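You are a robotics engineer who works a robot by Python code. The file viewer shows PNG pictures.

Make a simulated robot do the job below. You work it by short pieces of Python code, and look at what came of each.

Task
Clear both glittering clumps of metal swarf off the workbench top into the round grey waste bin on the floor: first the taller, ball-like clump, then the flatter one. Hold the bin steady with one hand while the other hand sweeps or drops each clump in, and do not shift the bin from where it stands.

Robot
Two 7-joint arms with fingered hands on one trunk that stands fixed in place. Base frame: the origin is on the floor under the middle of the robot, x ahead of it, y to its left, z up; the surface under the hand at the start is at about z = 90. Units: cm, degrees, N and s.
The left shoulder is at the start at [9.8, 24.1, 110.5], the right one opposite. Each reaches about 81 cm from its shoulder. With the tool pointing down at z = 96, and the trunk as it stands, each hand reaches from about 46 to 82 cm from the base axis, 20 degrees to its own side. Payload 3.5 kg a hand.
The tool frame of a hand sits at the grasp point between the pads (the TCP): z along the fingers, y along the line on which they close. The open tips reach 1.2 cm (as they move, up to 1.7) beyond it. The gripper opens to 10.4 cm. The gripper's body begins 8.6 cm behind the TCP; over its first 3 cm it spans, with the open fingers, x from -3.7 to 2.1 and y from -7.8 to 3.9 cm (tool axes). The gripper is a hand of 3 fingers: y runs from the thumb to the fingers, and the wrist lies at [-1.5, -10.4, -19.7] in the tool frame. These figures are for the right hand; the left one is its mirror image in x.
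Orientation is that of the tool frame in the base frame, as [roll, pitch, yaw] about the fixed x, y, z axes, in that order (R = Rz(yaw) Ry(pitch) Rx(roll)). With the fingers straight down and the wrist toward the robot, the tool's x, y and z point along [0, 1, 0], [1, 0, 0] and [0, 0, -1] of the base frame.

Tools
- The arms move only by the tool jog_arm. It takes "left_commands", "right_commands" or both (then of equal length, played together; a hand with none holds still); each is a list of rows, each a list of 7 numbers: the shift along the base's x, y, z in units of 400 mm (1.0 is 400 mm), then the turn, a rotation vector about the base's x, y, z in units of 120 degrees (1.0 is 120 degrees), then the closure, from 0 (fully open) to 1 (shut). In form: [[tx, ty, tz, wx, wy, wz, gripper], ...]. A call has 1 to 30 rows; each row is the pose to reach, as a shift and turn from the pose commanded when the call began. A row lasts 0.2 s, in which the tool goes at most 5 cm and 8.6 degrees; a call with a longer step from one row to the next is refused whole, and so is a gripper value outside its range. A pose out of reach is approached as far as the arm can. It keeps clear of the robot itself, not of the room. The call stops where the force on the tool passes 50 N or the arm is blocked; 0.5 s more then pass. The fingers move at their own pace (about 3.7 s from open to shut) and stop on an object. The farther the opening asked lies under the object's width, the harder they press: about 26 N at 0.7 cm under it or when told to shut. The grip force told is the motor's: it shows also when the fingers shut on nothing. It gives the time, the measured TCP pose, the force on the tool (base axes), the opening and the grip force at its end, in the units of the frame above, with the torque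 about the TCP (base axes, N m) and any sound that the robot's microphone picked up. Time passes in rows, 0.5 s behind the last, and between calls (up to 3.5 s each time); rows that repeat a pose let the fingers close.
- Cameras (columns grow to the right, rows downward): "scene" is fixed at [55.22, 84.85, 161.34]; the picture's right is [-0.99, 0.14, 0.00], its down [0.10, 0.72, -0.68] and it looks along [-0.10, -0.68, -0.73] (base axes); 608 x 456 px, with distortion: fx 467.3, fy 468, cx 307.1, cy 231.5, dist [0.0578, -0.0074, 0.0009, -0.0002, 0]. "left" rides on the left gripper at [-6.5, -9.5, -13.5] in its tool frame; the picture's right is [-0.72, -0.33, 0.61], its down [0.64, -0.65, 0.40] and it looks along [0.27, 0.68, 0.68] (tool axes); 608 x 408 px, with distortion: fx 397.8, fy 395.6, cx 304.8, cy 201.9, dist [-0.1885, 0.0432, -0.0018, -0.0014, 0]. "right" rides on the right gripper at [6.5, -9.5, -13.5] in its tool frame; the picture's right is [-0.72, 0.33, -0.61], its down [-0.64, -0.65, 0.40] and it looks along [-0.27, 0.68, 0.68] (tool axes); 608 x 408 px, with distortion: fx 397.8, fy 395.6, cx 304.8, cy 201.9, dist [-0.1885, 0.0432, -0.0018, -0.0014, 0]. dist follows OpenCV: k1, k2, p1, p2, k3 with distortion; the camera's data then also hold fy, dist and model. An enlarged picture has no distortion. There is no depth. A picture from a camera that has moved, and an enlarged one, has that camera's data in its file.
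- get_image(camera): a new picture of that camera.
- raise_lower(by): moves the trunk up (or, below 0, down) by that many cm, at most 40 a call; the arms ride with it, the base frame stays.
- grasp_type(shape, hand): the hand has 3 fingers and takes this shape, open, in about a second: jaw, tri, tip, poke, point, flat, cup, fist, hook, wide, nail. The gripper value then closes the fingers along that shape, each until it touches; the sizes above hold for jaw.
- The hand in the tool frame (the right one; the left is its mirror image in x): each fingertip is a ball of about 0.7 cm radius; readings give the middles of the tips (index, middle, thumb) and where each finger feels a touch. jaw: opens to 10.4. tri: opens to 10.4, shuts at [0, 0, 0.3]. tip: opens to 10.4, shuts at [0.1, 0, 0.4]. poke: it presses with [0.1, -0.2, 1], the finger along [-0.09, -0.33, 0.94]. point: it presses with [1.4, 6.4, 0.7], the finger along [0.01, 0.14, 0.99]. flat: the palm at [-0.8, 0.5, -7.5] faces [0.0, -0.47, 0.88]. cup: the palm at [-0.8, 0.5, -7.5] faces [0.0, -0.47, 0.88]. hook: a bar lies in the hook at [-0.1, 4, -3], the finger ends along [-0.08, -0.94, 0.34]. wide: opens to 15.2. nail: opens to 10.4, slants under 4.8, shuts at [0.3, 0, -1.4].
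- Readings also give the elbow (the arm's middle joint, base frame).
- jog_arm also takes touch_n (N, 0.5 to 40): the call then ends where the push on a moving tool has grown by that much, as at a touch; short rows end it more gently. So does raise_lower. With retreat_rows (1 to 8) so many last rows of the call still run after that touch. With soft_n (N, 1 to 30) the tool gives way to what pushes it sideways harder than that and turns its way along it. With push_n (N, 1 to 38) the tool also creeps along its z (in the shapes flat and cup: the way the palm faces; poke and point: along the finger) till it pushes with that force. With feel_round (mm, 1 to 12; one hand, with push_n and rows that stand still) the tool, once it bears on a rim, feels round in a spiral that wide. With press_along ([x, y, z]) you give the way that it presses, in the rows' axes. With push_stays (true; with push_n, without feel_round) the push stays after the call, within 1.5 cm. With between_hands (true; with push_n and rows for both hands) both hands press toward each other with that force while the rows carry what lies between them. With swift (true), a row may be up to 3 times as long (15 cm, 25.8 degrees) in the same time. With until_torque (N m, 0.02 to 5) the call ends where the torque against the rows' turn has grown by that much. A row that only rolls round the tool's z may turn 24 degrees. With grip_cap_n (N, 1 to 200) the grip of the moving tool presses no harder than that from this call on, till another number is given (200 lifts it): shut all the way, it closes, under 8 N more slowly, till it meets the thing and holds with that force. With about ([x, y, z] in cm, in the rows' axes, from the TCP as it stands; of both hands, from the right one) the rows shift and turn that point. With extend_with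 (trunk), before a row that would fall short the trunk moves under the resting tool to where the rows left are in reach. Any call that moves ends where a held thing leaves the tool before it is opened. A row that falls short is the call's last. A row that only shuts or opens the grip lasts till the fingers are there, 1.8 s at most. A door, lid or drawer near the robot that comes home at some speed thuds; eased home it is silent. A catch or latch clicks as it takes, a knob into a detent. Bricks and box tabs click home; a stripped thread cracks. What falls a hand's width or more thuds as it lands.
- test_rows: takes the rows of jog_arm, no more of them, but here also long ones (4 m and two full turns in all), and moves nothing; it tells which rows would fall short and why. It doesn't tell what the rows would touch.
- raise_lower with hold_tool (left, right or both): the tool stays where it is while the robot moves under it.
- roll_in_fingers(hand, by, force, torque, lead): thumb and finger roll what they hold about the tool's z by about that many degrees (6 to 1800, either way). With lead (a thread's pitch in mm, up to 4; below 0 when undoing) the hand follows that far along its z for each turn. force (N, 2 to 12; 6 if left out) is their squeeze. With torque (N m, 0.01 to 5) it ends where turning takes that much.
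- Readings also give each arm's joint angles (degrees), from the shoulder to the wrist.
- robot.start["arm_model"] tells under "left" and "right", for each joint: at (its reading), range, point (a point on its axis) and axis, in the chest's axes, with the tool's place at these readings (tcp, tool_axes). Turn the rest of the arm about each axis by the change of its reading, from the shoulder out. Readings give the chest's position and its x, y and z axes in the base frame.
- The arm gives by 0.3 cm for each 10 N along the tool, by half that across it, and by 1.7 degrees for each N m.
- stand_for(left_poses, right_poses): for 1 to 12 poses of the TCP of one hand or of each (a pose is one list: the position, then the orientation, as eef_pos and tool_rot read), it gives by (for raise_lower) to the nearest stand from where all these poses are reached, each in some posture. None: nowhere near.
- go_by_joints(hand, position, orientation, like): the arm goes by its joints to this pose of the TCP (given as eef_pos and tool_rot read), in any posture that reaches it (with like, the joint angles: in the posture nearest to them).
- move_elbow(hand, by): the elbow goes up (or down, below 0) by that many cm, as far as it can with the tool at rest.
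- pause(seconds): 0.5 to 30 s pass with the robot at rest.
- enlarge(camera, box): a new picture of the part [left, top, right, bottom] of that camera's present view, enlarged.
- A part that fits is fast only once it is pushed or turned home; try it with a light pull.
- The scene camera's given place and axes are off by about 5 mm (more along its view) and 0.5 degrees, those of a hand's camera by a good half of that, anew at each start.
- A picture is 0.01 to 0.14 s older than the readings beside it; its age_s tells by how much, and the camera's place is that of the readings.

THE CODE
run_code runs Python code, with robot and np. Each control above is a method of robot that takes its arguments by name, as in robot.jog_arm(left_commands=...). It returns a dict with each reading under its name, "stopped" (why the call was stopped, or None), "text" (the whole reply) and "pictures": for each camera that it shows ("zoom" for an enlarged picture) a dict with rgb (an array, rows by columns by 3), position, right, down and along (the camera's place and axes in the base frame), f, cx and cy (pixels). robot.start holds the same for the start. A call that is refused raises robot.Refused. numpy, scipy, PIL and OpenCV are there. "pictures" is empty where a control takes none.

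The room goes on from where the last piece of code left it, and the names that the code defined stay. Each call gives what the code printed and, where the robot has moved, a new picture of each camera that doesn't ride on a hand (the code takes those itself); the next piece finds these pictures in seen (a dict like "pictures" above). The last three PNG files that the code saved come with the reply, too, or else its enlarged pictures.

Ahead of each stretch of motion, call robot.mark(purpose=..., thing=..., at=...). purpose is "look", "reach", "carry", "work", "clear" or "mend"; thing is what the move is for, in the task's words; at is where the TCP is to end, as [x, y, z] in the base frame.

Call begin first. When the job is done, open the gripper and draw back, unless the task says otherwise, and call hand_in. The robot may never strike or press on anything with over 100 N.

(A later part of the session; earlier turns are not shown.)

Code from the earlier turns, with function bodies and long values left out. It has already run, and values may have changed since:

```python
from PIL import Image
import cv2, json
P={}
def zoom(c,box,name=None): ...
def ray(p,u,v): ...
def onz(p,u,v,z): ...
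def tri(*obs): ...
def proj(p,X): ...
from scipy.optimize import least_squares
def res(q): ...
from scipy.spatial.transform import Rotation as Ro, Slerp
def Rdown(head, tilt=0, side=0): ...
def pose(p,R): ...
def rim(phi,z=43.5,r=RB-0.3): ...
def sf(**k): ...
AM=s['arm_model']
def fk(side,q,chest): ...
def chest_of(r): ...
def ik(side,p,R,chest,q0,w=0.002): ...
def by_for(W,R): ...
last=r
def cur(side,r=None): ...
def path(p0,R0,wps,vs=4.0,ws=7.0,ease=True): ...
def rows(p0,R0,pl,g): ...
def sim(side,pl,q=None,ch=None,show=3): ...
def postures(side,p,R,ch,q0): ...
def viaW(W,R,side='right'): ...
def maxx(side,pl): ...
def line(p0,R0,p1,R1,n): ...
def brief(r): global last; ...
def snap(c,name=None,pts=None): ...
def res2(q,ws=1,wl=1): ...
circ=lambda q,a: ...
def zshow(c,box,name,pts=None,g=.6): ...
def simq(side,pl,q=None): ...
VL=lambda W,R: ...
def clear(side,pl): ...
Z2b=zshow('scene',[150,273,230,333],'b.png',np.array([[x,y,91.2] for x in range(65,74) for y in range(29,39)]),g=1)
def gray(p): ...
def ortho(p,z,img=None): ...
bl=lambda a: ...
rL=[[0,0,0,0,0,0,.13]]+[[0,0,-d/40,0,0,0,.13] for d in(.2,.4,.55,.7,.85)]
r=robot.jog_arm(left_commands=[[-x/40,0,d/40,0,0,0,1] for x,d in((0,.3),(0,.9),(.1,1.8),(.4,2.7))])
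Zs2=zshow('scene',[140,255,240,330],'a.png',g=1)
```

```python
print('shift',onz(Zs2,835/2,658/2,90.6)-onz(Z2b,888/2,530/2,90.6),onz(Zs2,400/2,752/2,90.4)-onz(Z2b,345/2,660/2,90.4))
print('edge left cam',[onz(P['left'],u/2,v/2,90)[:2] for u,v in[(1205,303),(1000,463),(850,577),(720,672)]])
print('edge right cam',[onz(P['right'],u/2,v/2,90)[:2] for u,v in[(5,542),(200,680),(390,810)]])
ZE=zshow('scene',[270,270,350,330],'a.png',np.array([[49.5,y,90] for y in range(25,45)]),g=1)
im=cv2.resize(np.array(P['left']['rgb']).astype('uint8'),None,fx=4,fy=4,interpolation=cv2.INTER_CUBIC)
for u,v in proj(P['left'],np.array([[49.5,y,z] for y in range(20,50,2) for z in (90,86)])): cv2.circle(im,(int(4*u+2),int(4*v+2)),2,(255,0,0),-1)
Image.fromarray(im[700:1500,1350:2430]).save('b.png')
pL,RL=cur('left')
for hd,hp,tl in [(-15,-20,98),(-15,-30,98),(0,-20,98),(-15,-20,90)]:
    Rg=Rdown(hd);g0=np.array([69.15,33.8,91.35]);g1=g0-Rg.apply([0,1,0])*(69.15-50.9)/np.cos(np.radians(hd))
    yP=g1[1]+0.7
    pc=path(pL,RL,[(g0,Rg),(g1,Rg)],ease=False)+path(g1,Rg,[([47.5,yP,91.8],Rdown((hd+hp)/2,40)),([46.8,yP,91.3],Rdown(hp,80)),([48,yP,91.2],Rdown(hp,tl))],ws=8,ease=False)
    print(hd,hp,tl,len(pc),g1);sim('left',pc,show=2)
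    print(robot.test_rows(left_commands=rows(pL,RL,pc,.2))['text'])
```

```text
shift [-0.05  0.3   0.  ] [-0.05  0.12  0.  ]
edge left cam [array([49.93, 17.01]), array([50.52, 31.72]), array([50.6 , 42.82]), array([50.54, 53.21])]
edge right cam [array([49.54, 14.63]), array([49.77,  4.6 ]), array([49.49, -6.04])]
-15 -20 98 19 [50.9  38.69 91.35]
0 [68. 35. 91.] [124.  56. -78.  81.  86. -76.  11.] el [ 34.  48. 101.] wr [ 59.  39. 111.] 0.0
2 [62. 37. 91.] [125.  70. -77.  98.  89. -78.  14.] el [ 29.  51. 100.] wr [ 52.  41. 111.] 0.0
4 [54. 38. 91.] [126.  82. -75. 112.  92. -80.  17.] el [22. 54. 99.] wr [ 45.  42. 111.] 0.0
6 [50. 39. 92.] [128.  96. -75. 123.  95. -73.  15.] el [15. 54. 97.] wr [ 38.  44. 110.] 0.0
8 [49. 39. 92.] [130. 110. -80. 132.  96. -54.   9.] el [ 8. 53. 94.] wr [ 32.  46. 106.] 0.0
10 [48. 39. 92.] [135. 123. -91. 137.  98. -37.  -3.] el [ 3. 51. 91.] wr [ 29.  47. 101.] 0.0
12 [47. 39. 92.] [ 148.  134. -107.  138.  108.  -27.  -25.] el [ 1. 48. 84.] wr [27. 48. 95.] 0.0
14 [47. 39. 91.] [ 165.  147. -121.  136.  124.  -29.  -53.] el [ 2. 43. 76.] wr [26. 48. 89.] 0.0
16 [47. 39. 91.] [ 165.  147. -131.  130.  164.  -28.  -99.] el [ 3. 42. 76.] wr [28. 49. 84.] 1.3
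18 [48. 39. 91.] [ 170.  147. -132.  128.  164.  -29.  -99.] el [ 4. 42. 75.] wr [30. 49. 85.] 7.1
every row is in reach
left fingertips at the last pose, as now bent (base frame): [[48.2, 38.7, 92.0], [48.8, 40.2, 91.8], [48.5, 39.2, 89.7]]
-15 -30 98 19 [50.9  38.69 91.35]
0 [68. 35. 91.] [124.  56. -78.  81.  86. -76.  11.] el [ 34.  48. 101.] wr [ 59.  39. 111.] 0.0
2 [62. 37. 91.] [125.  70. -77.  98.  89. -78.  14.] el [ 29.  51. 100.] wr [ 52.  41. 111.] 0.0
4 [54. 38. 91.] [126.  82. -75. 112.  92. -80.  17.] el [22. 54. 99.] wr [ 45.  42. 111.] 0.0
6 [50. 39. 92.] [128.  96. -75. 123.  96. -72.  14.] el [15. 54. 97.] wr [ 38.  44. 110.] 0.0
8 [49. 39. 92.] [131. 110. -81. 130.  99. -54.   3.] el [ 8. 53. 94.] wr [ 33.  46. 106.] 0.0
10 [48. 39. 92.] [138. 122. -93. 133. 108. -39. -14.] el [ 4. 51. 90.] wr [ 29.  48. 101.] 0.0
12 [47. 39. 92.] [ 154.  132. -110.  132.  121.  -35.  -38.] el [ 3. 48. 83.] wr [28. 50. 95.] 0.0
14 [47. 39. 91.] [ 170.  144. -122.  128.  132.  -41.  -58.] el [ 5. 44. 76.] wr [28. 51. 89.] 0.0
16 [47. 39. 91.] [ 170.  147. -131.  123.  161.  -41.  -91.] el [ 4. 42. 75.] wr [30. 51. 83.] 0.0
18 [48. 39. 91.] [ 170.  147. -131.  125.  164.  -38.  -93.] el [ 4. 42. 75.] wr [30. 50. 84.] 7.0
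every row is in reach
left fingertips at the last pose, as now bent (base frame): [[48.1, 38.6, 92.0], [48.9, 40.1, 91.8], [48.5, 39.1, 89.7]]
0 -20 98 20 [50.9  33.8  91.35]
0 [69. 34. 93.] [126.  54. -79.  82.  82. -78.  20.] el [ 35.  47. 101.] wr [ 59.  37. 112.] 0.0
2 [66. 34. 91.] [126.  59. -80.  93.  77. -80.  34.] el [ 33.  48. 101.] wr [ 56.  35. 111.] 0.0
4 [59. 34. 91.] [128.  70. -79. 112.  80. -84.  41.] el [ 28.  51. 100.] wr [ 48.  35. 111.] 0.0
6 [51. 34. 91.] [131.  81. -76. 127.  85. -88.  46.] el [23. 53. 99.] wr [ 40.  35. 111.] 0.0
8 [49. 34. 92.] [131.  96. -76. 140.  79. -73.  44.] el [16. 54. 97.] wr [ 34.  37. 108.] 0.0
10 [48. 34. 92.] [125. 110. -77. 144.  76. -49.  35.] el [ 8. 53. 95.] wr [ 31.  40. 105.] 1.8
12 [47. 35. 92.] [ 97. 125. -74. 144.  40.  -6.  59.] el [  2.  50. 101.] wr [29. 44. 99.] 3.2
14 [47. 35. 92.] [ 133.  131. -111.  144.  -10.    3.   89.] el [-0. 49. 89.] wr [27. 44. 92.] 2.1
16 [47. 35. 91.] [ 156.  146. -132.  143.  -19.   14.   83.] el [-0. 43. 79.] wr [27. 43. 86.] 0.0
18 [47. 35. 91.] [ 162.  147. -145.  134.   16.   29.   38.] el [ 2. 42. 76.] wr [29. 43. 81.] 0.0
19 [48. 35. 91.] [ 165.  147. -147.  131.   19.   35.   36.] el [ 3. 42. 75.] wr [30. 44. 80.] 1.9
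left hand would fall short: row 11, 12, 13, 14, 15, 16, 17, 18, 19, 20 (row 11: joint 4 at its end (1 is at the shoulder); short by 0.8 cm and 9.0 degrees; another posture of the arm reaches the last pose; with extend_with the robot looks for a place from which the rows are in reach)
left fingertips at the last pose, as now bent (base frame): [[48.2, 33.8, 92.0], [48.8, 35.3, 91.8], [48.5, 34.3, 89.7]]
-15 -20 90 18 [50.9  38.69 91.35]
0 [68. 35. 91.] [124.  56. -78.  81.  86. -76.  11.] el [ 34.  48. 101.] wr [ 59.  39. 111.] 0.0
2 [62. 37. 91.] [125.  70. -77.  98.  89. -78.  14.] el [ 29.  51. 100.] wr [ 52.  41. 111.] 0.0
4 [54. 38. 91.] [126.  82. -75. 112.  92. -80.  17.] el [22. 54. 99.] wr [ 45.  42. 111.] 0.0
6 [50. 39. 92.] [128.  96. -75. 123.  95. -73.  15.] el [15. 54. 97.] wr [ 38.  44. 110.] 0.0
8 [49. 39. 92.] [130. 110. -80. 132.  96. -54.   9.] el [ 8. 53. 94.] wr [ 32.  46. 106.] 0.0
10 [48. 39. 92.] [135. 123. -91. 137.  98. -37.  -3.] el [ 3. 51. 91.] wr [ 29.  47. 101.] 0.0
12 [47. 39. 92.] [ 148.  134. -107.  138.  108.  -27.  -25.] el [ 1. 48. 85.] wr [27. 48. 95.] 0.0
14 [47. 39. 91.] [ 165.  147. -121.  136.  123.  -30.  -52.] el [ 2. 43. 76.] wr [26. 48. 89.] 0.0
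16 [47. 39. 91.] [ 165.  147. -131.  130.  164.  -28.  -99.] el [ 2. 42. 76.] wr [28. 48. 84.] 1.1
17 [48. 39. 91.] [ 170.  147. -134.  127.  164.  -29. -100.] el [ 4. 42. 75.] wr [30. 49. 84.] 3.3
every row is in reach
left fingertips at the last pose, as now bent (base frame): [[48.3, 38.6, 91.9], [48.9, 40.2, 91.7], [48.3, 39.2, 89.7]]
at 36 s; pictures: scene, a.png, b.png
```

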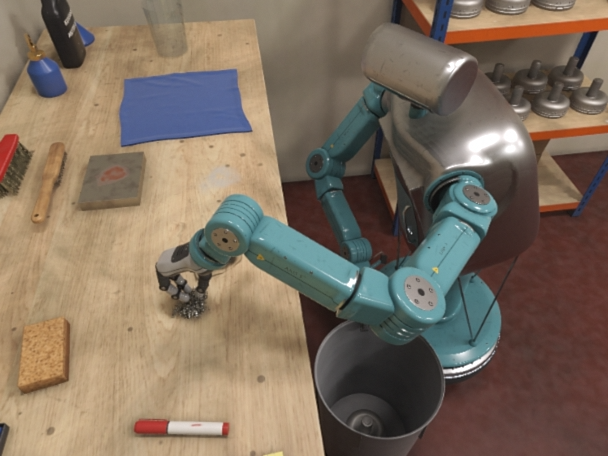

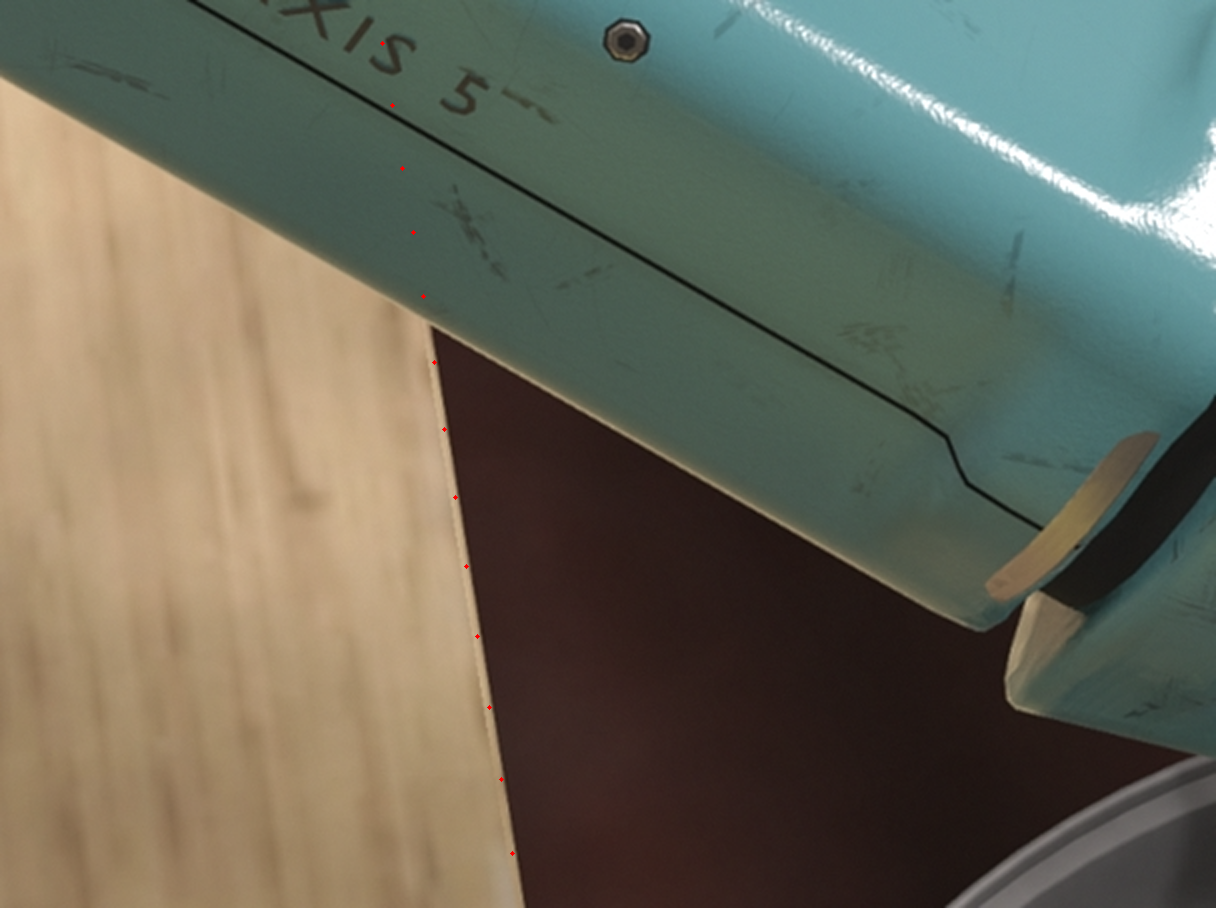

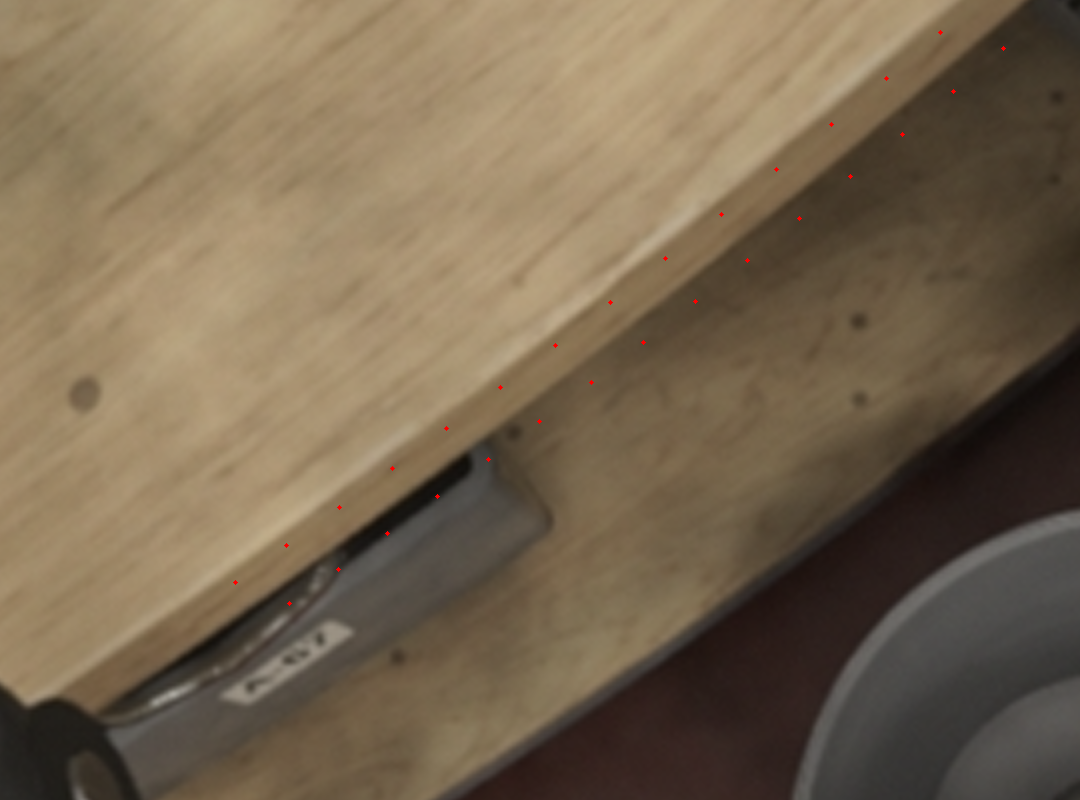

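```python
Zs3=zshow('scene',[140,255,240,330],'a.png',circ([69.2,34.0,4,90],np.arange(0,360,10)),g=1)
for hd,hp,tl in [(-15,-20,98),(-15,-25,98),(-20,-20,98),(-10,-25,98)]:
    Rg=Rdown(hd);g0=np.array([69.15,33.8,91.35]);g1=g0-Rg.apply([0,1,0])*(69.15-51.2)/np.cos(np.radians(hd))
    yP=g1[1]+0.9
    pre=path(pL,RL,[(g0,Rg),(g1,Rg)],ease=False)+path(g1,Rg,[([47.8,yP,91.8],Rdown((hd+hp)/2,40)),([47.1,yP,91.3],Rdown(hp,80)),([48.3,yP,91.2],Rdown(hp,tl))],ws=8,ease=False)
    for nm,post in dict(a=[([46,yP+1,93],Rdown(hp-5,tl-3)),([39,yP,88],Rdown(-50,75)),([34,35,65],Rdown(-55,45)),([32,32,48],Rdown(-55,30))],
                        b=[([46,yP+1,93],Rdown(hp-5,tl-3)),([40,yP,85],Rdown(-40,85)),([34,35,65],Rdown(-45,70)),([32,32,50],Rdown(-45,45))]).items():
        print(hd,hp,tl,nm,robot.test_rows(left_commands=rows(pL,RL,pre+[(np.array(p,float),R) for p,R in post],.2))['text'].split('\n')[0])
def postures2(side,p,R,n=40):
    rng=np.random.default_rng(0);lo,hi=np.array(AM[side]['range']).T;o=[]
    for i in range(n):
        q,e=ik(side,np.array(p,float),R,chest_of(last),rng.uniform(lo,hi)*.7)
        if e<.1:o.append((np.minimum(q-lo,hi-q).min().round(0),q.round(0).tolist(),fk(side,q,chest_of(last))[2][3].round(0).tolist()))
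    for x in sorted(o,key=lambda x:x[2][2]):print(x)
postures2('left',[48.3,39.5,91.2],Rdown(-20,98),24)
```

```text
-15 -20 98 a every row is in reach
-15 -20 98 b every row is in reach
-15 -25 98 a every row is in reach
-15 -25 98 b every row is in reach
-20 -20 98 a every row is in reach
-20 -20 98 b every row is in reach
-10 -25 98 a every row is in reach
-10 -25 98 b every row is in reach
(np.float64(22.0), [18.0, 4.0, 51.0, 122.0, 133.0, -53.0, -80.0], [15.0, 28.0, 66.0])
(np.float64(22.0), [16.0, 5.0, 50.0, 122.0, -45.0, 52.0, 98.0], [14.0, 29.0, 66.0])
(np.float64(22.0), [21.0, 1.0, 54.0, 122.0, 129.0, -56.0, -77.0], [16.0, 27.0, 66.0])
(np.float64(22.0), [21.0, 1.0, 54.0, 122.0, 128.0, -57.0, -77.0], [17.0, 27.0, 66.0])
(np.float64(17.0), [34.0, -6.0, 64.0, 122.0, 117.0, -70.0, -67.0], [23.0, 23.0, 67.0])
(np.float64(22.0), [6.0, 14.0, 43.0, 122.0, -27.0, 43.0, 82.0], [10.0, 33.0, 68.0])
(np.float64(22.0), [7.0, 13.0, 44.0, 122.0, -30.0, 44.0, 84.0], [10.0, 33.0, 68.0])
(np.float64(22.0), [4.0, 16.0, 42.0, 122.0, -23.0, 42.0, 77.0], [9.0, 34.0, 69.0])
(np.float64(10.0), [52.0, -13.0, 79.0, 122.0, 105.0, -89.0, -60.0], [31.0, 20.0, 70.0])
(np.float64(22.0), [-10.0, 33.0, 34.0, 122.0, 15.0, 40.0, 43.0], [5.0, 42.0, 74.0])
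(np.float64(0.0), [-11.0, 34.0, 34.0, 122.0, -164.0, -40.0, -138.0], [5.0, 42.0, 75.0])
(np.float64(22.0), [-13.0, 36.0, 33.0, 122.0, 22.0, 42.0, 37.0], [4.0, 43.0, 76.0])
(np.float64(10.0), [-15.0, 39.0, 33.0, 122.0, -154.0, -43.0, -147.0], [4.0, 44.0, 77.0])
(np.float64(0.0), [77.0, -12.0, 101.0, 122.0, 93.0, -115.0, -56.0], [40.0, 20.0, 78.0])
(np.float64(22.0), [-20.0, 46.0, 31.0, 122.0, 38.0, 47.0, 22.0], [4.0, 47.0, 80.0])
(np.float64(22.0), [92.0, 102.0, -114.0, 122.0, 72.0, 84.0, -5.0], [12.0, 54.0, 96.0])
(np.float64(22.0), [71.0, 101.0, -96.0, 122.0, 74.0, 88.0, -6.0], [13.0, 54.0, 98.0])
(np.float64(21.0), [46.0, 101.0, -74.0, 122.0, 77.0, 94.0, -8.0], [15.0, 54.0, 100.0])
at 36 s; pictures: scene, a.png
```

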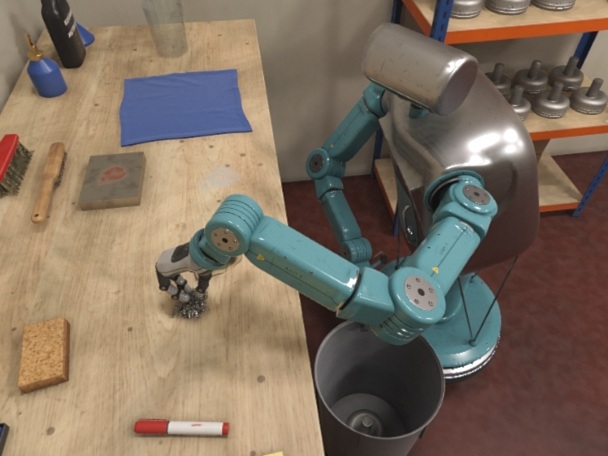

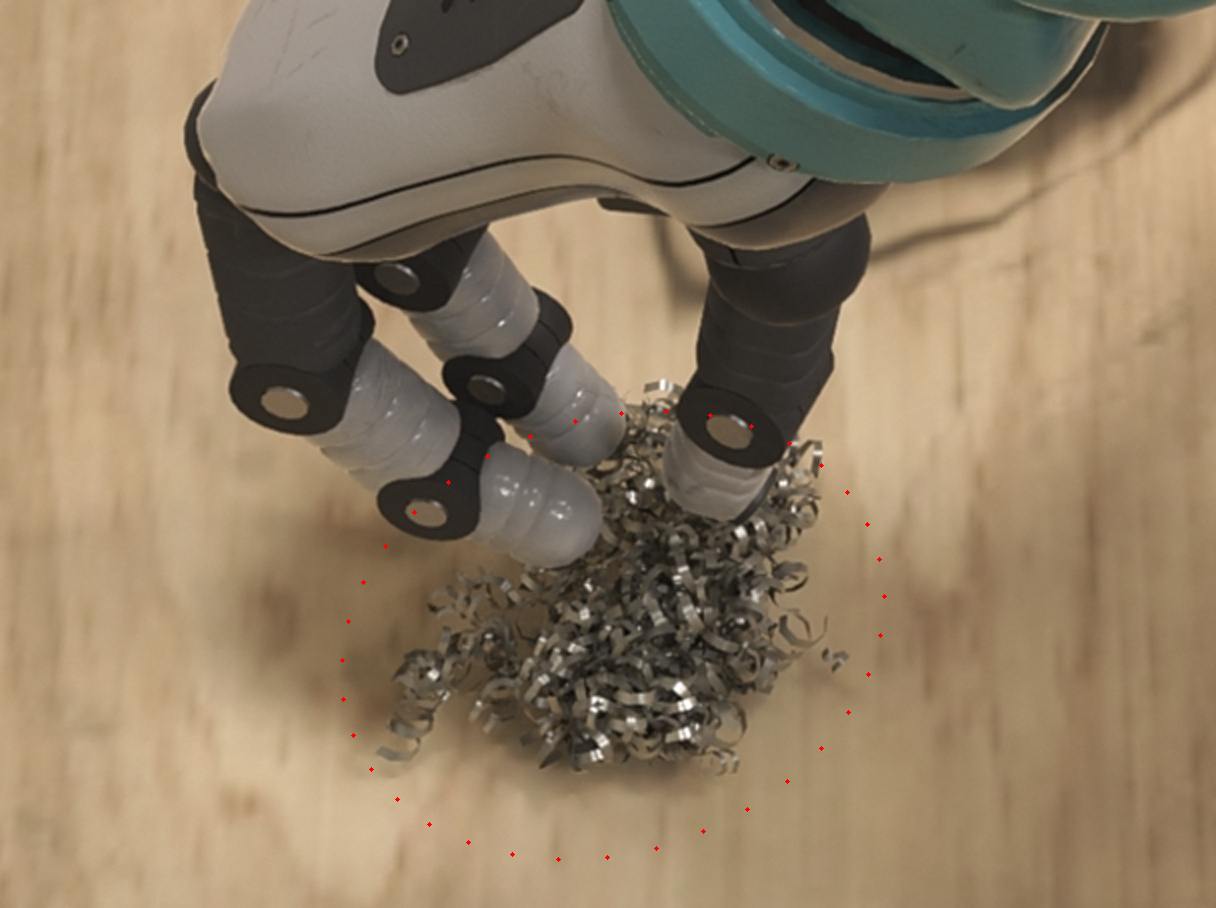

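```python
Zc=zoom('scene',[140,262,240,337]);T=np.array([68.83,33.21,91.25]);Rg=Rdown(-15)
for tip,uv in [([-0.53,4.4,.6],(365,402)),([1.13,4.59,.38],(315,492)),([-.07,-4.04,.39],(897,497))]:
    X=T+Rg.apply(tip);print('scene minus robot',onz(Zc,uv[0]/2,uv[1]/2,X[2])-X)
pL,RL=cur('left');g0=np.array([69.15,33.75,91.33])
up=np.array([69.1,33.7,93.6])
pl=[(pL,RL)]+line(pL,RL,g0,Rg,4)+[(g0,Rg)]
robot.mark(purpose="mend",thing="flatter clump of swarf",at=g0.tolist())
r=robot.jog_arm(left_commands=[[0,0,0,0,0,0,.1]]+rows(pL,RL,pl,[.1]*5+[1]),grip_cap_n=3);brief(r)
Zs2=zshow('scene',[140,262,240,337],'a.png',g=1)
```

```text
scene minus robot [-0.08 -0.22  0.  ]
scene minus robot [-0.1  -0.05  0.  ]
scene minus robot [-0.03  0.19  0.  ]
time_s: 40.9
left_eef_pos: [69.19, 33.61, 91.33]
left_tool_rot: [179.9, 0.0, 75.0]
left_ft_force: [0.8, -1.2, 1.0]
left_torque: [0.01, -0.02, 0.01]
left_width: 7.28
left_finger_force: 2.9
left_fingertips: [[-0.58, 4.49, 0.52], [1.12, 4.23, 0.4], [0.04, -4.16, 0.33]]
left_touch: [[-0.35, 4.05, 0.94], [0.7, 4.17, 1.2], [0.09, -3.78, 0.79]]
left_joint angles: [123.8, 54.4, -77.9, 80.1, 85.5, -75.5, 11.3]
left_elbow: [35.06, 46.83, 100.32]
right_eef_pos: [28.47, 13.51, 43.09]
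right_tool_rot: [-180.0, -0.4, -179.6]
right_ft_force: [-0.1, -0.6, -0.5]
right_torque: [0.03, 0.0, -0.02]
right_width: 0.32
right_finger_force: 12.6
right_fingertips: [[0.58, 0.75, 0.4], [-0.98, 1.0, 0.26], [-0.08, -0.54, 0.19]]
right_touch: [[0.58, 0.31, 0.4], [-1.17, 0.48, 0.43], [0.07, -0.08, 0.12]]
right_joint angles: [62.3, 3.1, -109.3, 89.3, -154.1, 39.2, -160.7]
right_elbow: [34.35, -22.9, 72.0]
left joints allow a turn about the tool's z of: [60.0, -120.0]
chest position: [13.98, -0.01, 96.95]
chest axes: [[0.9219, 0.0, -0.3875], [0.0, 1.0, 0.0001], [0.3875, -0.0001, 0.9219]]
stopped: None
at 41 s; pictures: scene, a.png
```

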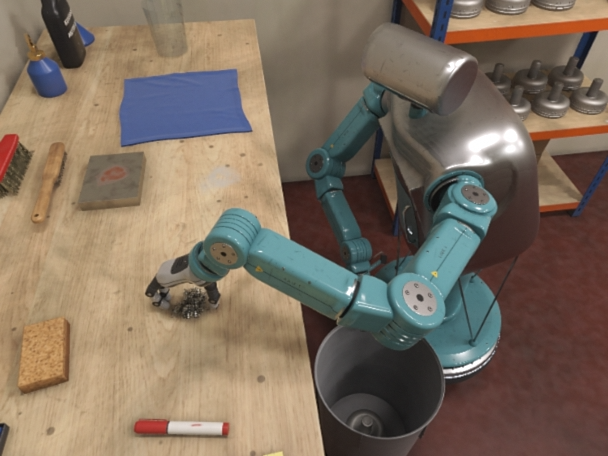

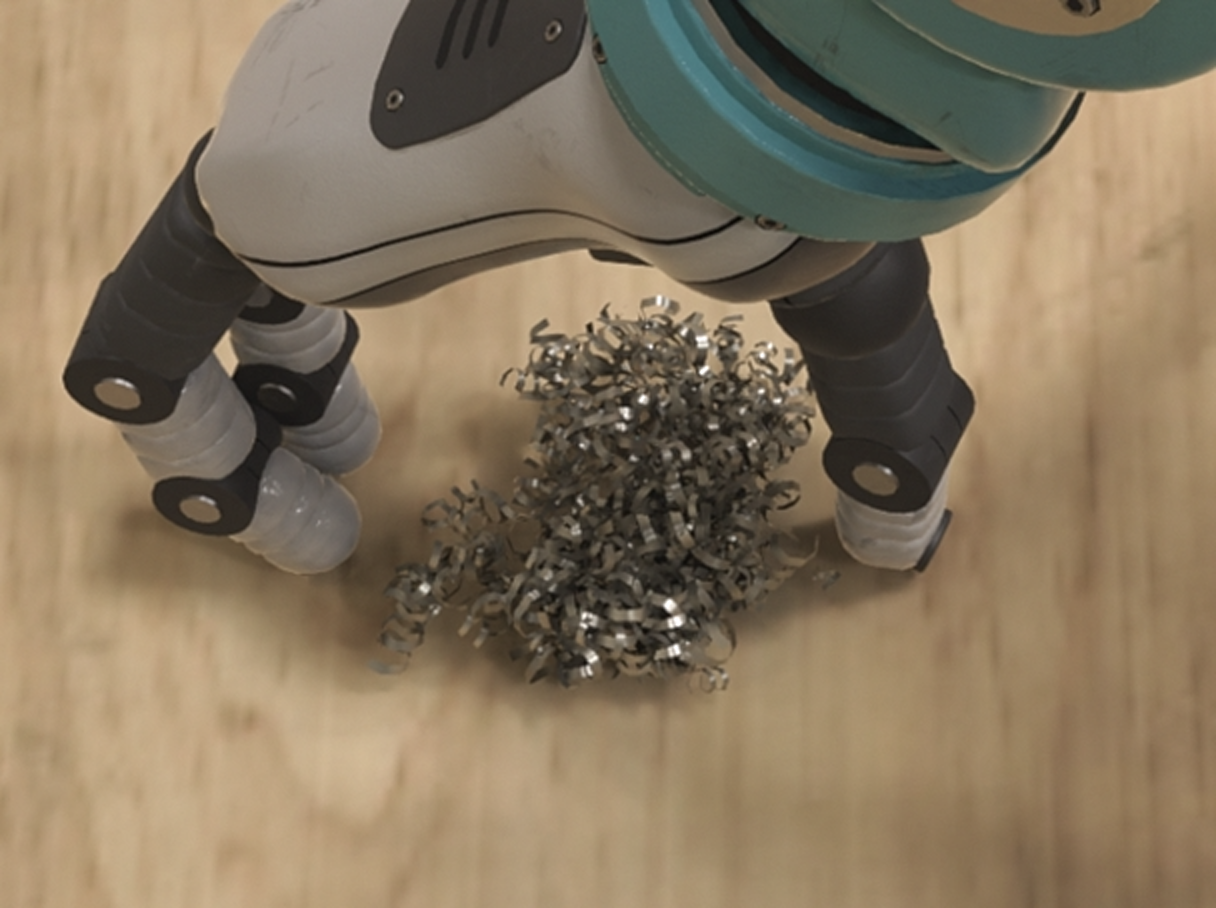

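```python
pL,RL=cur('left')
d=np.array([-18.25,4.9,0]);g1=pL+d
rL=rows(pL,RL,line(pL,RL,g1,RL,12),1)
t=robot.test_rows(left_commands=rL)['text'];print(t)
robot.mark(purpose="work",thing="flatter clump of swarf (sweep it to the bench edge)",at=g1.tolist())
r=robot.jog_arm(left_commands=rL);brief(r)
pl6=snap('left',pts=np.array([[49.5,y,90] for y in range(25,50)]))
Zs4=zshow('scene',[245,275,345,350],'a.png',np.array([[49.5,y,90] for y in range(25,50)]),g=1)
```

```text
every row is in reach
left fingertips at the last pose, as now bent (base frame): [[55.1, 36.9, 90.7], [55.3, 38.6, 90.8], [46.9, 39.7, 90.9]]
time_s: 43.8
left_eef_pos: [50.87, 38.68, 91.22]
left_tool_rot: [179.8, -0.2, 75.0]
left_ft_force: [1.1, 0.5, 3.5]
left_torque: [0.01, -0.08, 0.04]
left_width: 6.98
left_finger_force: 3.5
left_fingertips: [[-0.56, 4.4, 0.37], [1.12, 4.23, 0.4], [-0.02, -4.09, 0.36]]
left_touch: [[-0.36, 4.14, 0.87], [0.69, 4.21, 1.26], [0.16, -3.59, 0.83]]
left_joint angles: [122.8, 88.3, -69.1, 118.2, 94.5, -81.2, 16.8]
left_elbow: [19.41, 54.15, 97.48]
right_eef_pos: [28.46, 13.5, 43.09]
right_tool_rot: [-180.0, -0.4, -179.6]
right_ft_force: [0.2, 0.1, 0.4]
right_torque: [0.04, 0.0, 0.0]
right_width: 0.27
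right_finger_force: 12.0
right_fingertips: [[0.58, 0.75, 0.4], [-1.19, 1.05, 0.39], [0.04, -0.48, 0.19]]
right_touch: [[0.58, 0.23, 0.41], [-1.22, 0.44, 0.41], [0.14, 0.03, 0.05]]
right_joint angles: [62.3, 3.1, -109.3, 89.3, -154.1, 39.2, -160.7]
right_elbow: [34.35, -22.9, 72.0]
left joints allow a turn about the tool's z of: [130.0, -160.0]
chest position: [13.97, -0.02, 96.95]
chest axes: [[0.9219, 0.0001, -0.3875], [0.0, 1.0, 0.0002], [0.3875, -0.0002, 0.9219]]
stopped: None
at 44 s; pictures: scene, left.png, a.png
```

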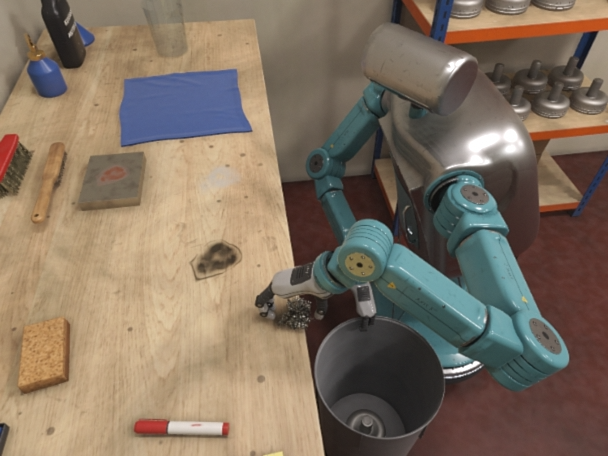

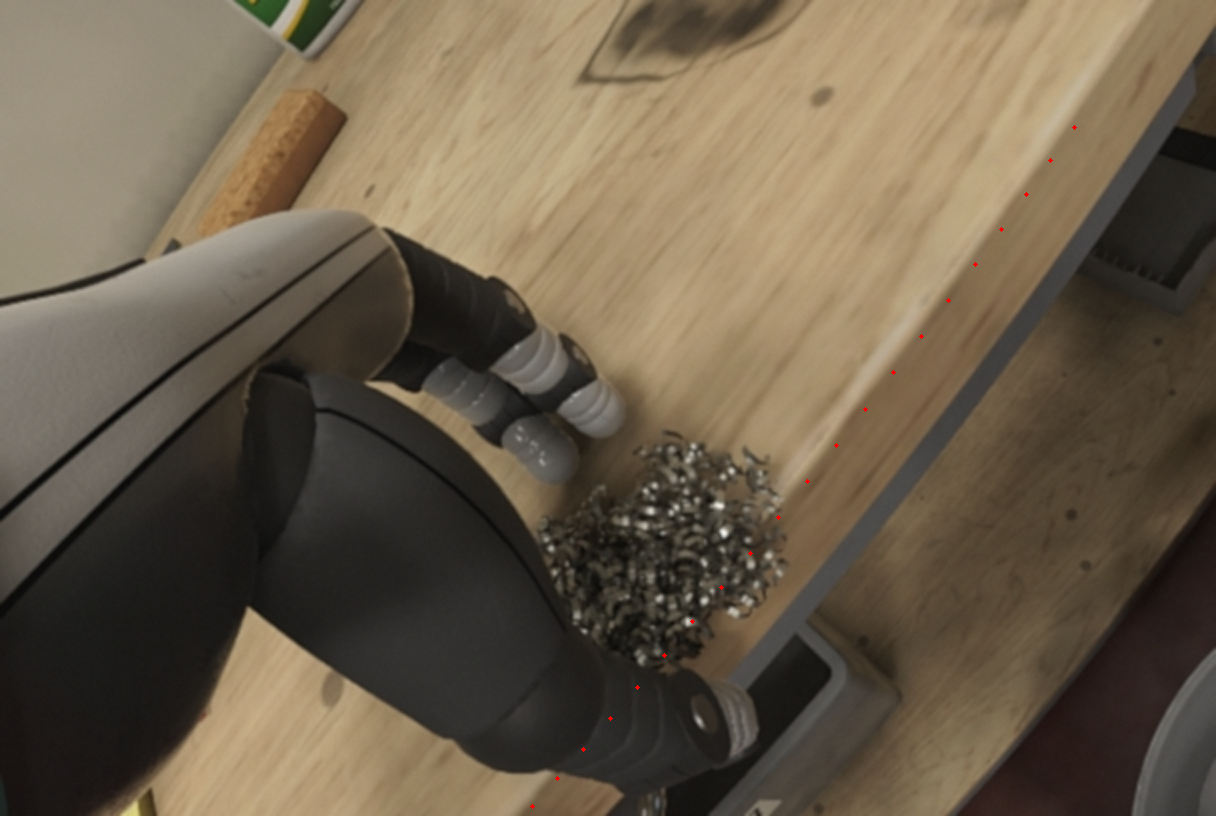

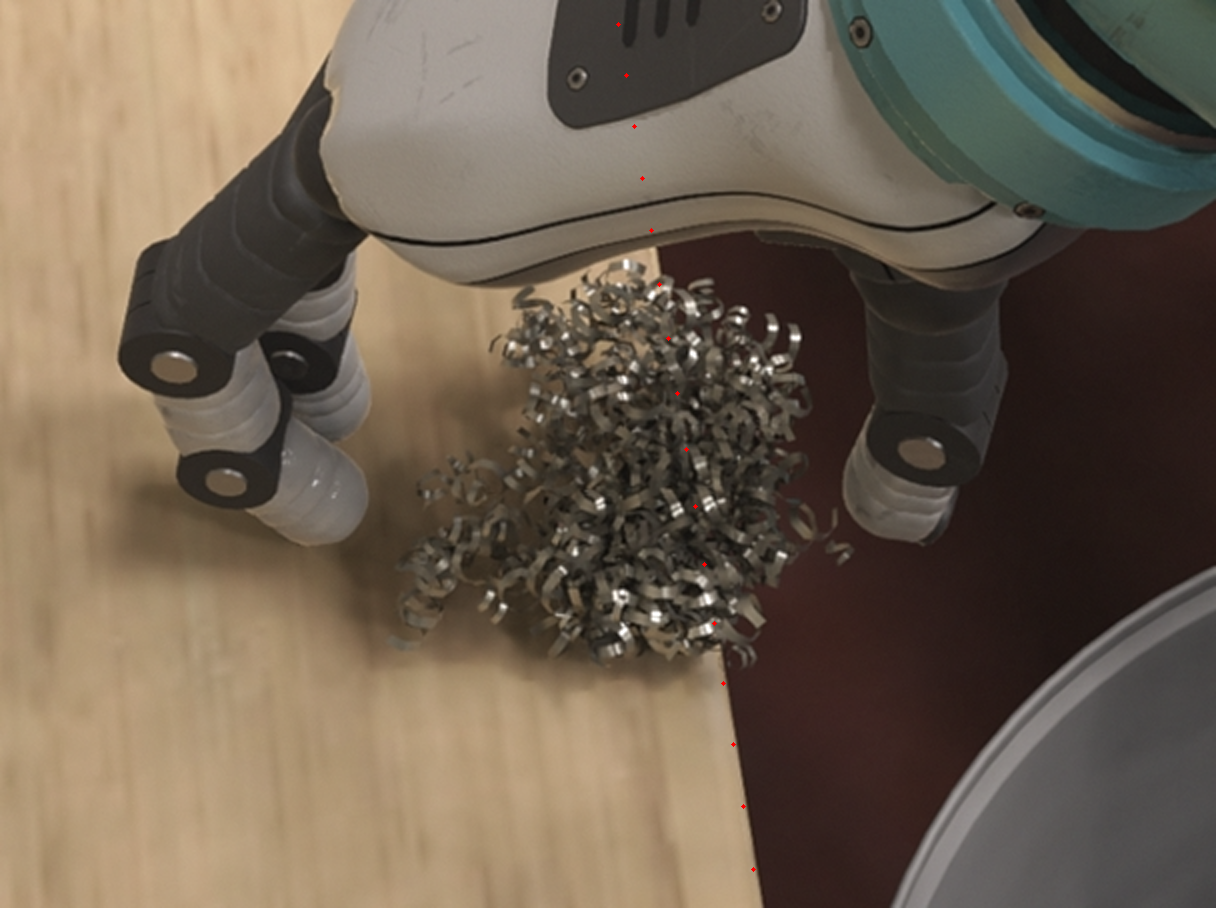

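```python
pL,RL=cur('left')
for tip,uv in [([1.12,4.23,.4],(320,497)),([-.02,-4.09,.36],(893,493))]:
    X=pL+RL.apply(tip);print('scene minus robot',onz(Zs4,uv[0]/2,uv[1]/2,X[2])-X)
print('edge',onz(Zs4,730/2,680/2,90),onz(Zs4,660/2,250/2,90),onz(pl6,890/2,348/2,90),onz(pl6,800/2,460/2,90))
print('centre',np.array([69.25,33.7,90.6])+onz(Zs4,842/2,550/2,90.6)-onz(Z2b,888/2,530/2,90.6),np.array([69.25,33.7,90.6])+onz(Zs4,405/2,642/2,90.4)-onz(Z2b,345/2,660/2,90.4))
cB=np.array([51.0,38.9])
wps=[([50.0,38.95,91.9],Rdown(-15,20)),([48.8,39.3,91.7],Rdown(-15,42)),([47.7,39.6,91.4],Rdown(-15,68)),([47.3,39.7,91.4],Rdown(-15,100))]
pc=path(pL,RL,wps,ws=6.5);n=len(pc)
g=np.interp(np.arange(n),[0,n*.45,n-1],[.05,.05,.5])
for (p,R),gi in zip(pc,g):
    w=(10.4*(1-gi)+1.45)/2;th=p+R.apply([0,-w,.28]);fi=p+R.apply([.3,w,.4])
    rr_=np.hypot(*(th[:2]-cB))
    print(th,fi,'rim gap %.1f'%(np.hypot(max(rr_-4,0),th[2]-90.1)-.85),'dome gap %.1f'%(np.linalg.norm(fi-[*cB,86.95])-5.08-.75))
rL=[[0,0,0,0,0,0,.15]]+rows(pL,RL,pc,g)
print(robot.test_rows(left_commands=rL)['text'])
post=[([48,39.55,91.45],Rdown(-15,100)),([46,40.5,93],Rdown(-20,97)),([39,39.5,88],Rdown(-50,75)),([34,35,65],Rdown(-55,45)),([32,32,48],Rdown(-55,30))]
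print(robot.test_rows(left_commands=rL+rows(pL,RL,[(np.array(p,float),R) for p,R in post],1))['text'])
sim('left',pc,show=2)
```

```text
scene minus robot [-0.3  -0.07  0.  ]
scene minus robot [-0.23  0.01  0.  ]
edge [49.4  41.96 90.  ] [49.41 34.38 90.  ] [49.94 31.57 90.  ] [49.99 34.73 90.  ]
centre [50.9 39.  90.6] [50.99 38.71 90.6 ]
[45.32 40.17 90.81] [56.33 37.53 91.22] rim gap 1.1 dome gap 1.1
[45.18 40.22 90.57] [56.12 37.6  91.94] rim gap 1.2 dome gap 1.4
[45.05 40.27 90.2 ] [55.78 37.7  92.77] rim gap 1.3 dome gap 1.8
[44.95 40.3  89.71] [55.36 37.82 93.45] rim gap 1.4 dome gap 2.1
[44.88 40.33 89.14] [54.85 37.97 94.  ] rim gap 1.6 dome gap 2.3
[44.84 40.35 88.56] [54.25 38.14 94.49] rim gap 1.9 dome gap 2.4
[44.86 40.35 88.01] [53.6  38.32 94.94] rim gap 2.3 dome gap 2.6
[44.96 40.33 87.51] [52.94 38.5  95.35] rim gap 2.6 dome gap 2.8
[45.11 40.29 87.03] [52.23 38.7  95.71] rim gap 2.8 dome gap 3.0
[45.43 40.21 86.8 ] [51.36 38.93 95.81] rim gap 2.9 dome gap 3.0
[45.8  40.11 86.7 ] [50.54 39.15 95.84] rim gap 2.8 dome gap 3.1
[46.23 39.99 86.72] [49.82 39.34 95.83] rim gap 2.6 dome gap 3.1
[46.68 39.87 86.84] [49.17 39.52 95.78] rim gap 2.4 dome gap 3.2
[47.09 39.76 87.03] [48.56 39.68 95.67] rim gap 2.2 dome gap 3.3
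[47.47 39.66 87.28] [48.02 39.82 95.49] rim gap 2.0 dome gap 3.3
[47.82 39.56 87.57] [47.55 39.94 95.27] rim gap 1.7 dome gap 3.2
[48.04 39.5  87.88] [47.29 40.01 95.01] rim gap 1.4 dome gap 3.1
[48.12 39.48 88.17] [47.2  40.04 94.74] rim gap 1.1 dome gap 2.9
left hand would fall short: row 15, 16, 17, 18, 19 (row 15: joint 2, 5 at its end (1 is at the shoulder); short by 0.2 cm and 3.0 degrees; another posture of the arm reaches the last pose; with extend_with the robot looks for a place from which the rows are in reach)
left fingertips at the last pose, as now bent (base frame): [[46.9, 39.1, 95.8], [47.3, 40.8, 95.6], [48.3, 39.4, 87.4]]
left hand would fall short: row 15, 16, 17, 18, 19, 20, 21, 22, 24 (row 15: joint 2, 5 at its end (1 is at the shoulder); short by 0.2 cm and 3.0 degrees; another posture of the arm reaches the last pose; with extend_with the robot looks for a place from which the rows are in reach)
left fingertips at the last pose, as now bent (base frame): [[33.9, 28.3, 49.8], [35.2, 29.4, 49.7], [30.1, 34.7, 45.7]]
0 [51. 39. 91.] [123.  90. -69. 120.  94. -78.  17.] el [18. 54. 98.] wr [ 40.  43. 111.] 0.0
2 [50. 39. 92.] [123. 100. -72. 127.  94. -64.  15.] el [13. 54. 97.] wr [ 36.  44. 109.] 0.0
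4 [50. 39. 92.] [125. 111. -78. 133.  92. -47.  12.] el [ 8. 53. 95.] wr [ 33.  45. 105.] 0.0
6 [49. 39. 92.] [127. 121. -88. 138.  91. -30.   5.] el [ 3. 51. 93.] wr [ 30.  46. 101.] 0.0
8 [48. 39. 92.] [ 134.  129. -101.  140.   97.  -16.  -10.] el [ 1. 49. 90.] wr [28. 47. 96.] 0.0
10 [48. 40. 91.] [ 156.  141. -119.  139.  110.  -20.  -37.] el [ 1. 45. 80.] wr [27. 47. 91.] 0.0
12 [48. 40. 91.] [ 160.  147. -128.  136.  151.  -18.  -86.] el [ 1. 42. 77.] wr [27. 47. 86.] 0.0
14 [47. 40. 91.] [ 169.  147. -133.  130.  164.  -23. -102.] el [ 4. 42. 75.] wr [30. 48. 85.] 3.2
16 [47. 40. 91.] [ 170.  147. -131.  130.  164.  -25. -100.] el [ 4. 42. 75.] wr [29. 48. 86.] 7.4
17 [47. 40. 91.] [ 170.  147. -131.  130.  164.  -25. -100.] el [ 4. 42. 75.] wr [29. 48. 86.] 8.3
at 44 s; pictures: scene
```

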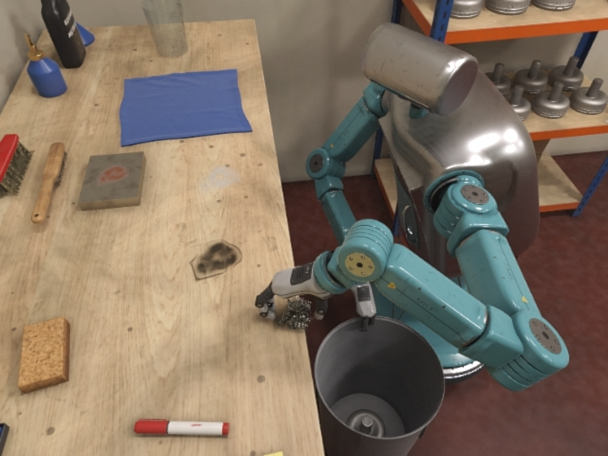

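```python
res_={}
for hm in [-25,-15,-10,-5,0]:
  for sm in [-20,-10,0,10,20]:
    wps=[([50.0,38.95,91.9],Rdown((hm-15)/2,20,sm*.5)),([48.8,39.3,91.7],Rdown(hm,42,sm)),([47.7,39.6,91.4],Rdown(hm,68,sm)),([47.3,39.7,91.4],Rdown(-15,100))]
    pc=path(pL,RL,wps,ws=6.5)
    t=robot.test_rows(left_commands=rows(pL,RL,pc,.1))['text'].split('\n')[0]
    Q,E=simq('left',pc);res_[hm,sm]=pc
    print(hm,sm,len(pc),'OK' if t.startswith('every') else t[t.find('('):t.find(';')],'E %.1f step %.0f'%(E,np.abs(np.diff(Q,axis=0)).max()),Q[-1].round(0),'j4',Q[:,3].max().round(0))
```

```text
-25 -20 21 OK E 8.3 step 11 [ 170.  147. -131.  130.  164.  -25. -100.] j4 130.0
-25 -10 19 OK E 8.3 step 12 [ 170.  147. -131.  130.  164.  -25. -100.] j4 130.0
-25 0 18 OK E 8.3 step 20 [ 170.  147. -131.  130.  164.  -25. -100.] j4 131.0
-25 10 18 OK E 8.3 step 30 [ 170.  147. -131.  130.  164.  -25. -100.] j4 139.0
-25 20 19 (row 9: joint 4 at its end (1 is at the shoulder) E 1.1 step 16 [ 166.  147. -147.  125.   25.   41.   29.] j4 144.0
-15 -20 20 OK E 8.3 step 12 [ 170.  147. -131.  130.  164.  -25. -100.] j4 130.0
-15 -10 18 OK E 8.3 step 21 [ 170.  147. -131.  130.  164.  -25. -100.] j4 132.0
-15 0 18 OK E 8.3 step 35 [ 170.  147. -131.  130.  164.  -25. -100.] j4 140.0
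-15 10 18 (row 8: joint 4 at its end (1 is at the shoulder) E 1.4 step 19 [ 166.  147. -147.  125.   25.   41.   29.] j4 144.0
-15 20 20 (row 7: joint 4 at its end (1 is at the shoulder) E 4.1 step 38 [ 125.  110. -140.  125. -112.  -76.  172.] j4 144.0
-10 -20 19 OK E 8.3 step 17 [ 170.  147. -131.  130.  164.  -25. -100.] j4 130.0
-10 -10 18 OK E 8.3 step 28 [ 170.  147. -131.  130.  164.  -25. -100.] j4 136.0
-10 0 18 OK E 0.0 step 12 [ 166.  147. -147.  125.   25.   41.   29.] j4 144.0
-10 10 19 (row 7: joint 4 at its end (1 is at the shoulder) E 2.9 step 34 [ 125.  110. -140.  125. -112.  -76.  172.] j4 144.0
-10 20 20 (row 6: joint 4 at its end (1 is at the shoulder) E 5.5 step 38 [  75.  101. -102.  125. -104.  -92.  167.] j4 144.0
-5 -20 19 OK E 8.3 step 24 [ 170.  147. -131.  130.  164.  -25. -100.] j4 133.0
-5 -10 18 OK E 8.3 step 40 [ 170.  147. -131.  130.  164.  -25. -100.] j4 141.0
-5 0 18 (row 8: joint 4 at its end (1 is at the shoulder) E 1.6 step 38 [ 166.  147. -147.  125.   25.   41.   29.] j4 144.0
-5 10 19 (row 7: joint 4 at its end (1 is at the shoulder) E 4.3 step 37 [ 125.  110. -140.  125. -112.  -76.  172.] j4 144.0
-5 20 21 (row 6: joint 4 at its end (1 is at the shoulder) E 6.8 step 38 [  43.  102.  -74.  125. -101.  -98.  165.] j4 144.0
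0 -20 18 OK E 8.3 step 31 [ 170.  147. -131.  130.  164.  -25. -100.] j4 138.0
0 -10 18 (row 9: joint 4 at its end (1 is at the shoulder) E 0.4 step 9 [ 166.  147. -147.  125.   25.   41.   29.] j4 144.0
0 0 19 (row 7: joint 4 at its end (1 is at the shoulder) E 3.1 step 43 [ 125.  110. -140.  125. -112.  -76.  172.] j4 144.0
0 10 20 (row 7: joint 4 at its end (1 is at the shoulder) E 5.7 step 39 [  67.  101.  -95.  125. -103.  -93.  167.] j4 144.0
0 20 22 (row 6: joint 4 at its end (1 is at the shoulder) E 8.0 step 43 [  25.  103.  -59.  125.  -99. -103.  165.] j4 144.0
at 44 s; pictures: scene
```

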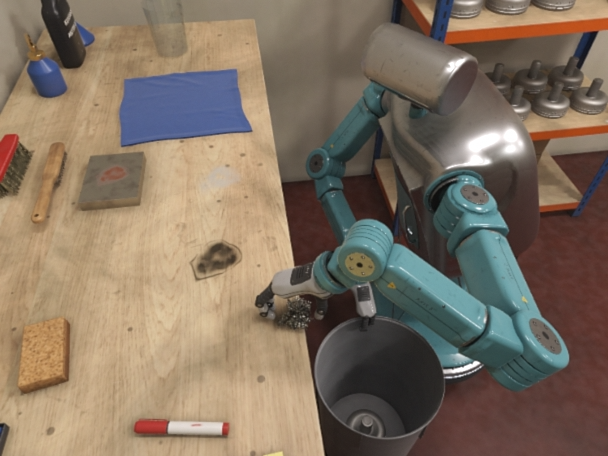

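```python
def elbow_to(q,p,R,dz):
    q=np.array(q,float);c=chest_of(last);z0=fk('left',q,c)[2][3][2]
    for z in np.linspace(z0,z0+dz,20)[1:]:
        q0=q.copy()
        def f(q):
            t,TR,pts=fk('left',q,c);return np.r_[t-p,30*(Ro.from_matrix(TR)*R.inv()).as_rotvec(),pts[3][2]-z,.001*(q-q0)]
        q=least_squares(f,q).x
    return q
for dz in [-6,-9,-12,-15]:
    qe=elbow_to(last['left_joint angles'],pL,RL,dz);print(dz,qe.round(0),fk('left',qe,chest_of(last))[2][3])
    for key in [(-15,0),(-10,0),(-20,0),(-25,0),(-25,10)]:
        if key not in res_:continue
        Q,E=simq('left',res_[key],qe)
        print('   ',key,'E %.1f step %.0f'%(E,np.abs(np.diff(Q,axis=0)).max()),Q[-1].round(0),'min',Q.min(0).round(0),'max',Q.max(0).round(0),fk('left',Q[-1],chest_of(last))[2][3].round(0))
```

```text
-6 [ 64.  74.  -0. 118.  86. -97.  17.] [23.38 53.04 91.82]
    (-15, 0) E 0.0 step 12 [ 41. -13.  72. 125. 112. -76. -67.] min [ 31. -13.  -0. 118.  75. -99. -67.] max [ 64.  74.  72. 140. 112. -74.  17.] [26. 20. 68.]
    (-10, 0) E 0.0 step 11 [ 39. -12.  70. 125. 114. -74. -68.] min [ 29. -12.  -0. 118.  70. -99. -68.] max [ 64.  74.  70. 144. 114. -69.  17.] [25. 20. 68.]
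    (-25, 0) E 0.0 step 12 [ 44. -14.  75. 125. 110. -79. -66.] min [ 35. -14.  -0. 118.  81. -98. -66.] max [ 64.  74.  75. 131. 110. -79.  17.] [27. 20. 68.]
    (-25, 10) E 0.0 step 11 [ 41. -13.  72. 125. 112. -76. -67.] min [ 31. -13.  -0. 118.  76. -98. -67.] max [ 64.  74.  72. 139. 112. -75.  17.] [26. 20. 68.]
-9 [  65.   65.    5.  118.   81. -107.   16.] [26.27 51.49 88.82]
    (-15, 0) E 0.0 step 9 [ 44. -14.  75. 125. 110. -79. -66.] min [  35.  -14.    5.  118.   73. -107.  -66.] max [ 65.  65.  75. 140. 110. -78.  16.] [27. 19. 69.]
    (-10, 0) E 0.0 step 9 [ 42. -13.  73. 125. 112. -77. -67.] min [  33.  -13.    5.  118.   69. -107.  -67.] max [ 65.  65.  73. 144. 112. -74.  16.] [26. 20. 68.]
    (-25, 0) E 0.0 step 9 [ 47. -15.  78. 125. 109. -82. -65.] min [  39.  -15.    5.  118.   78. -107.  -65.] max [ 65.  65.  78. 131. 109. -82.  16.] [29. 19. 69.]
    (-25, 10) E 0.0 step 9 [ 44. -14.  75. 125. 110. -79. -66.] min [  35.  -14.    5.  118.   74. -107.  -66.] max [ 65.  65.  75. 139. 110. -79.  16.] [27. 19. 69.]
-12 [  68.   54.   10.  118.   73. -119.   13.] [30.16 48.62 85.82]
    (-15, 0) E 0.0 step 8 [ 48. -15.  79. 125. 108. -83. -64.] min [  40.  -15.   10.  118.   71. -119.  -64.] max [ 68.  56.  79. 140. 108. -83.  13.] [29. 19. 69.]
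    (-10, 0) E 0.0 step 8 [ 46. -14.  76. 125. 109. -81. -65.] min [  38.  -14.   10.  118.   67. -119.  -65.] max [ 68.  56.  76. 144. 109. -79.  13.] [28. 19. 69.]
    (-25, 0) E 0.0 step 8 [ 52. -15.  82. 125. 106. -87. -63.] min [  44.  -15.   10.  118.   73. -119.  -63.] max [ 68.  56.  82. 131. 106. -87.  13.] [31. 19. 70.]
    (-25, 10) E 0.0 step 8 [ 48. -15.  79. 125. 108. -84. -64.] min [  40.  -15.   10.  118.   72. -119.  -64.] max [ 68.  56.  79. 139. 108. -83.  13.] [29. 19. 69.]
-15 [  76.   31.   21.  119.   49. -141.   -4.] [37.7  40.34 83.02]
    (-15, 0) E 0.0 step 26 [ 48. -15.  79. 125. 108. -83. -64.] min [  40.  -15.   13.  119.   49. -141.  -64.] max [ 76.  56.  79. 140. 108. -83.  13.] [29. 19. 69.]
    (-10, 0) E 0.0 step 26 [ 46. -14.  76. 125. 109. -81. -65.] min [  38.  -14.   12.  119.   49. -141.  -65.] max [ 76.  56.  76. 144. 109. -79.  13.] [28. 19. 69.]
    (-25, 0) E 0.0 step 26 [ 52. -15.  82. 125. 106. -87. -63.] min [  44.  -15.   13.  119.   49. -141.  -63.] max [ 76.  56.  82. 131. 106. -87.  12.] [31. 19. 70.]
    (-25, 10) E 0.0 step 26 [ 48. -15.  79. 125. 108. -84. -64.] min [  40.  -15.   12.  119.   49. -141.  -64.] max [ 76.  56.  79. 139. 108. -83.  12.] [29. 19. 69.]
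at 44 s; pictures: none, as the robot has not moved
```

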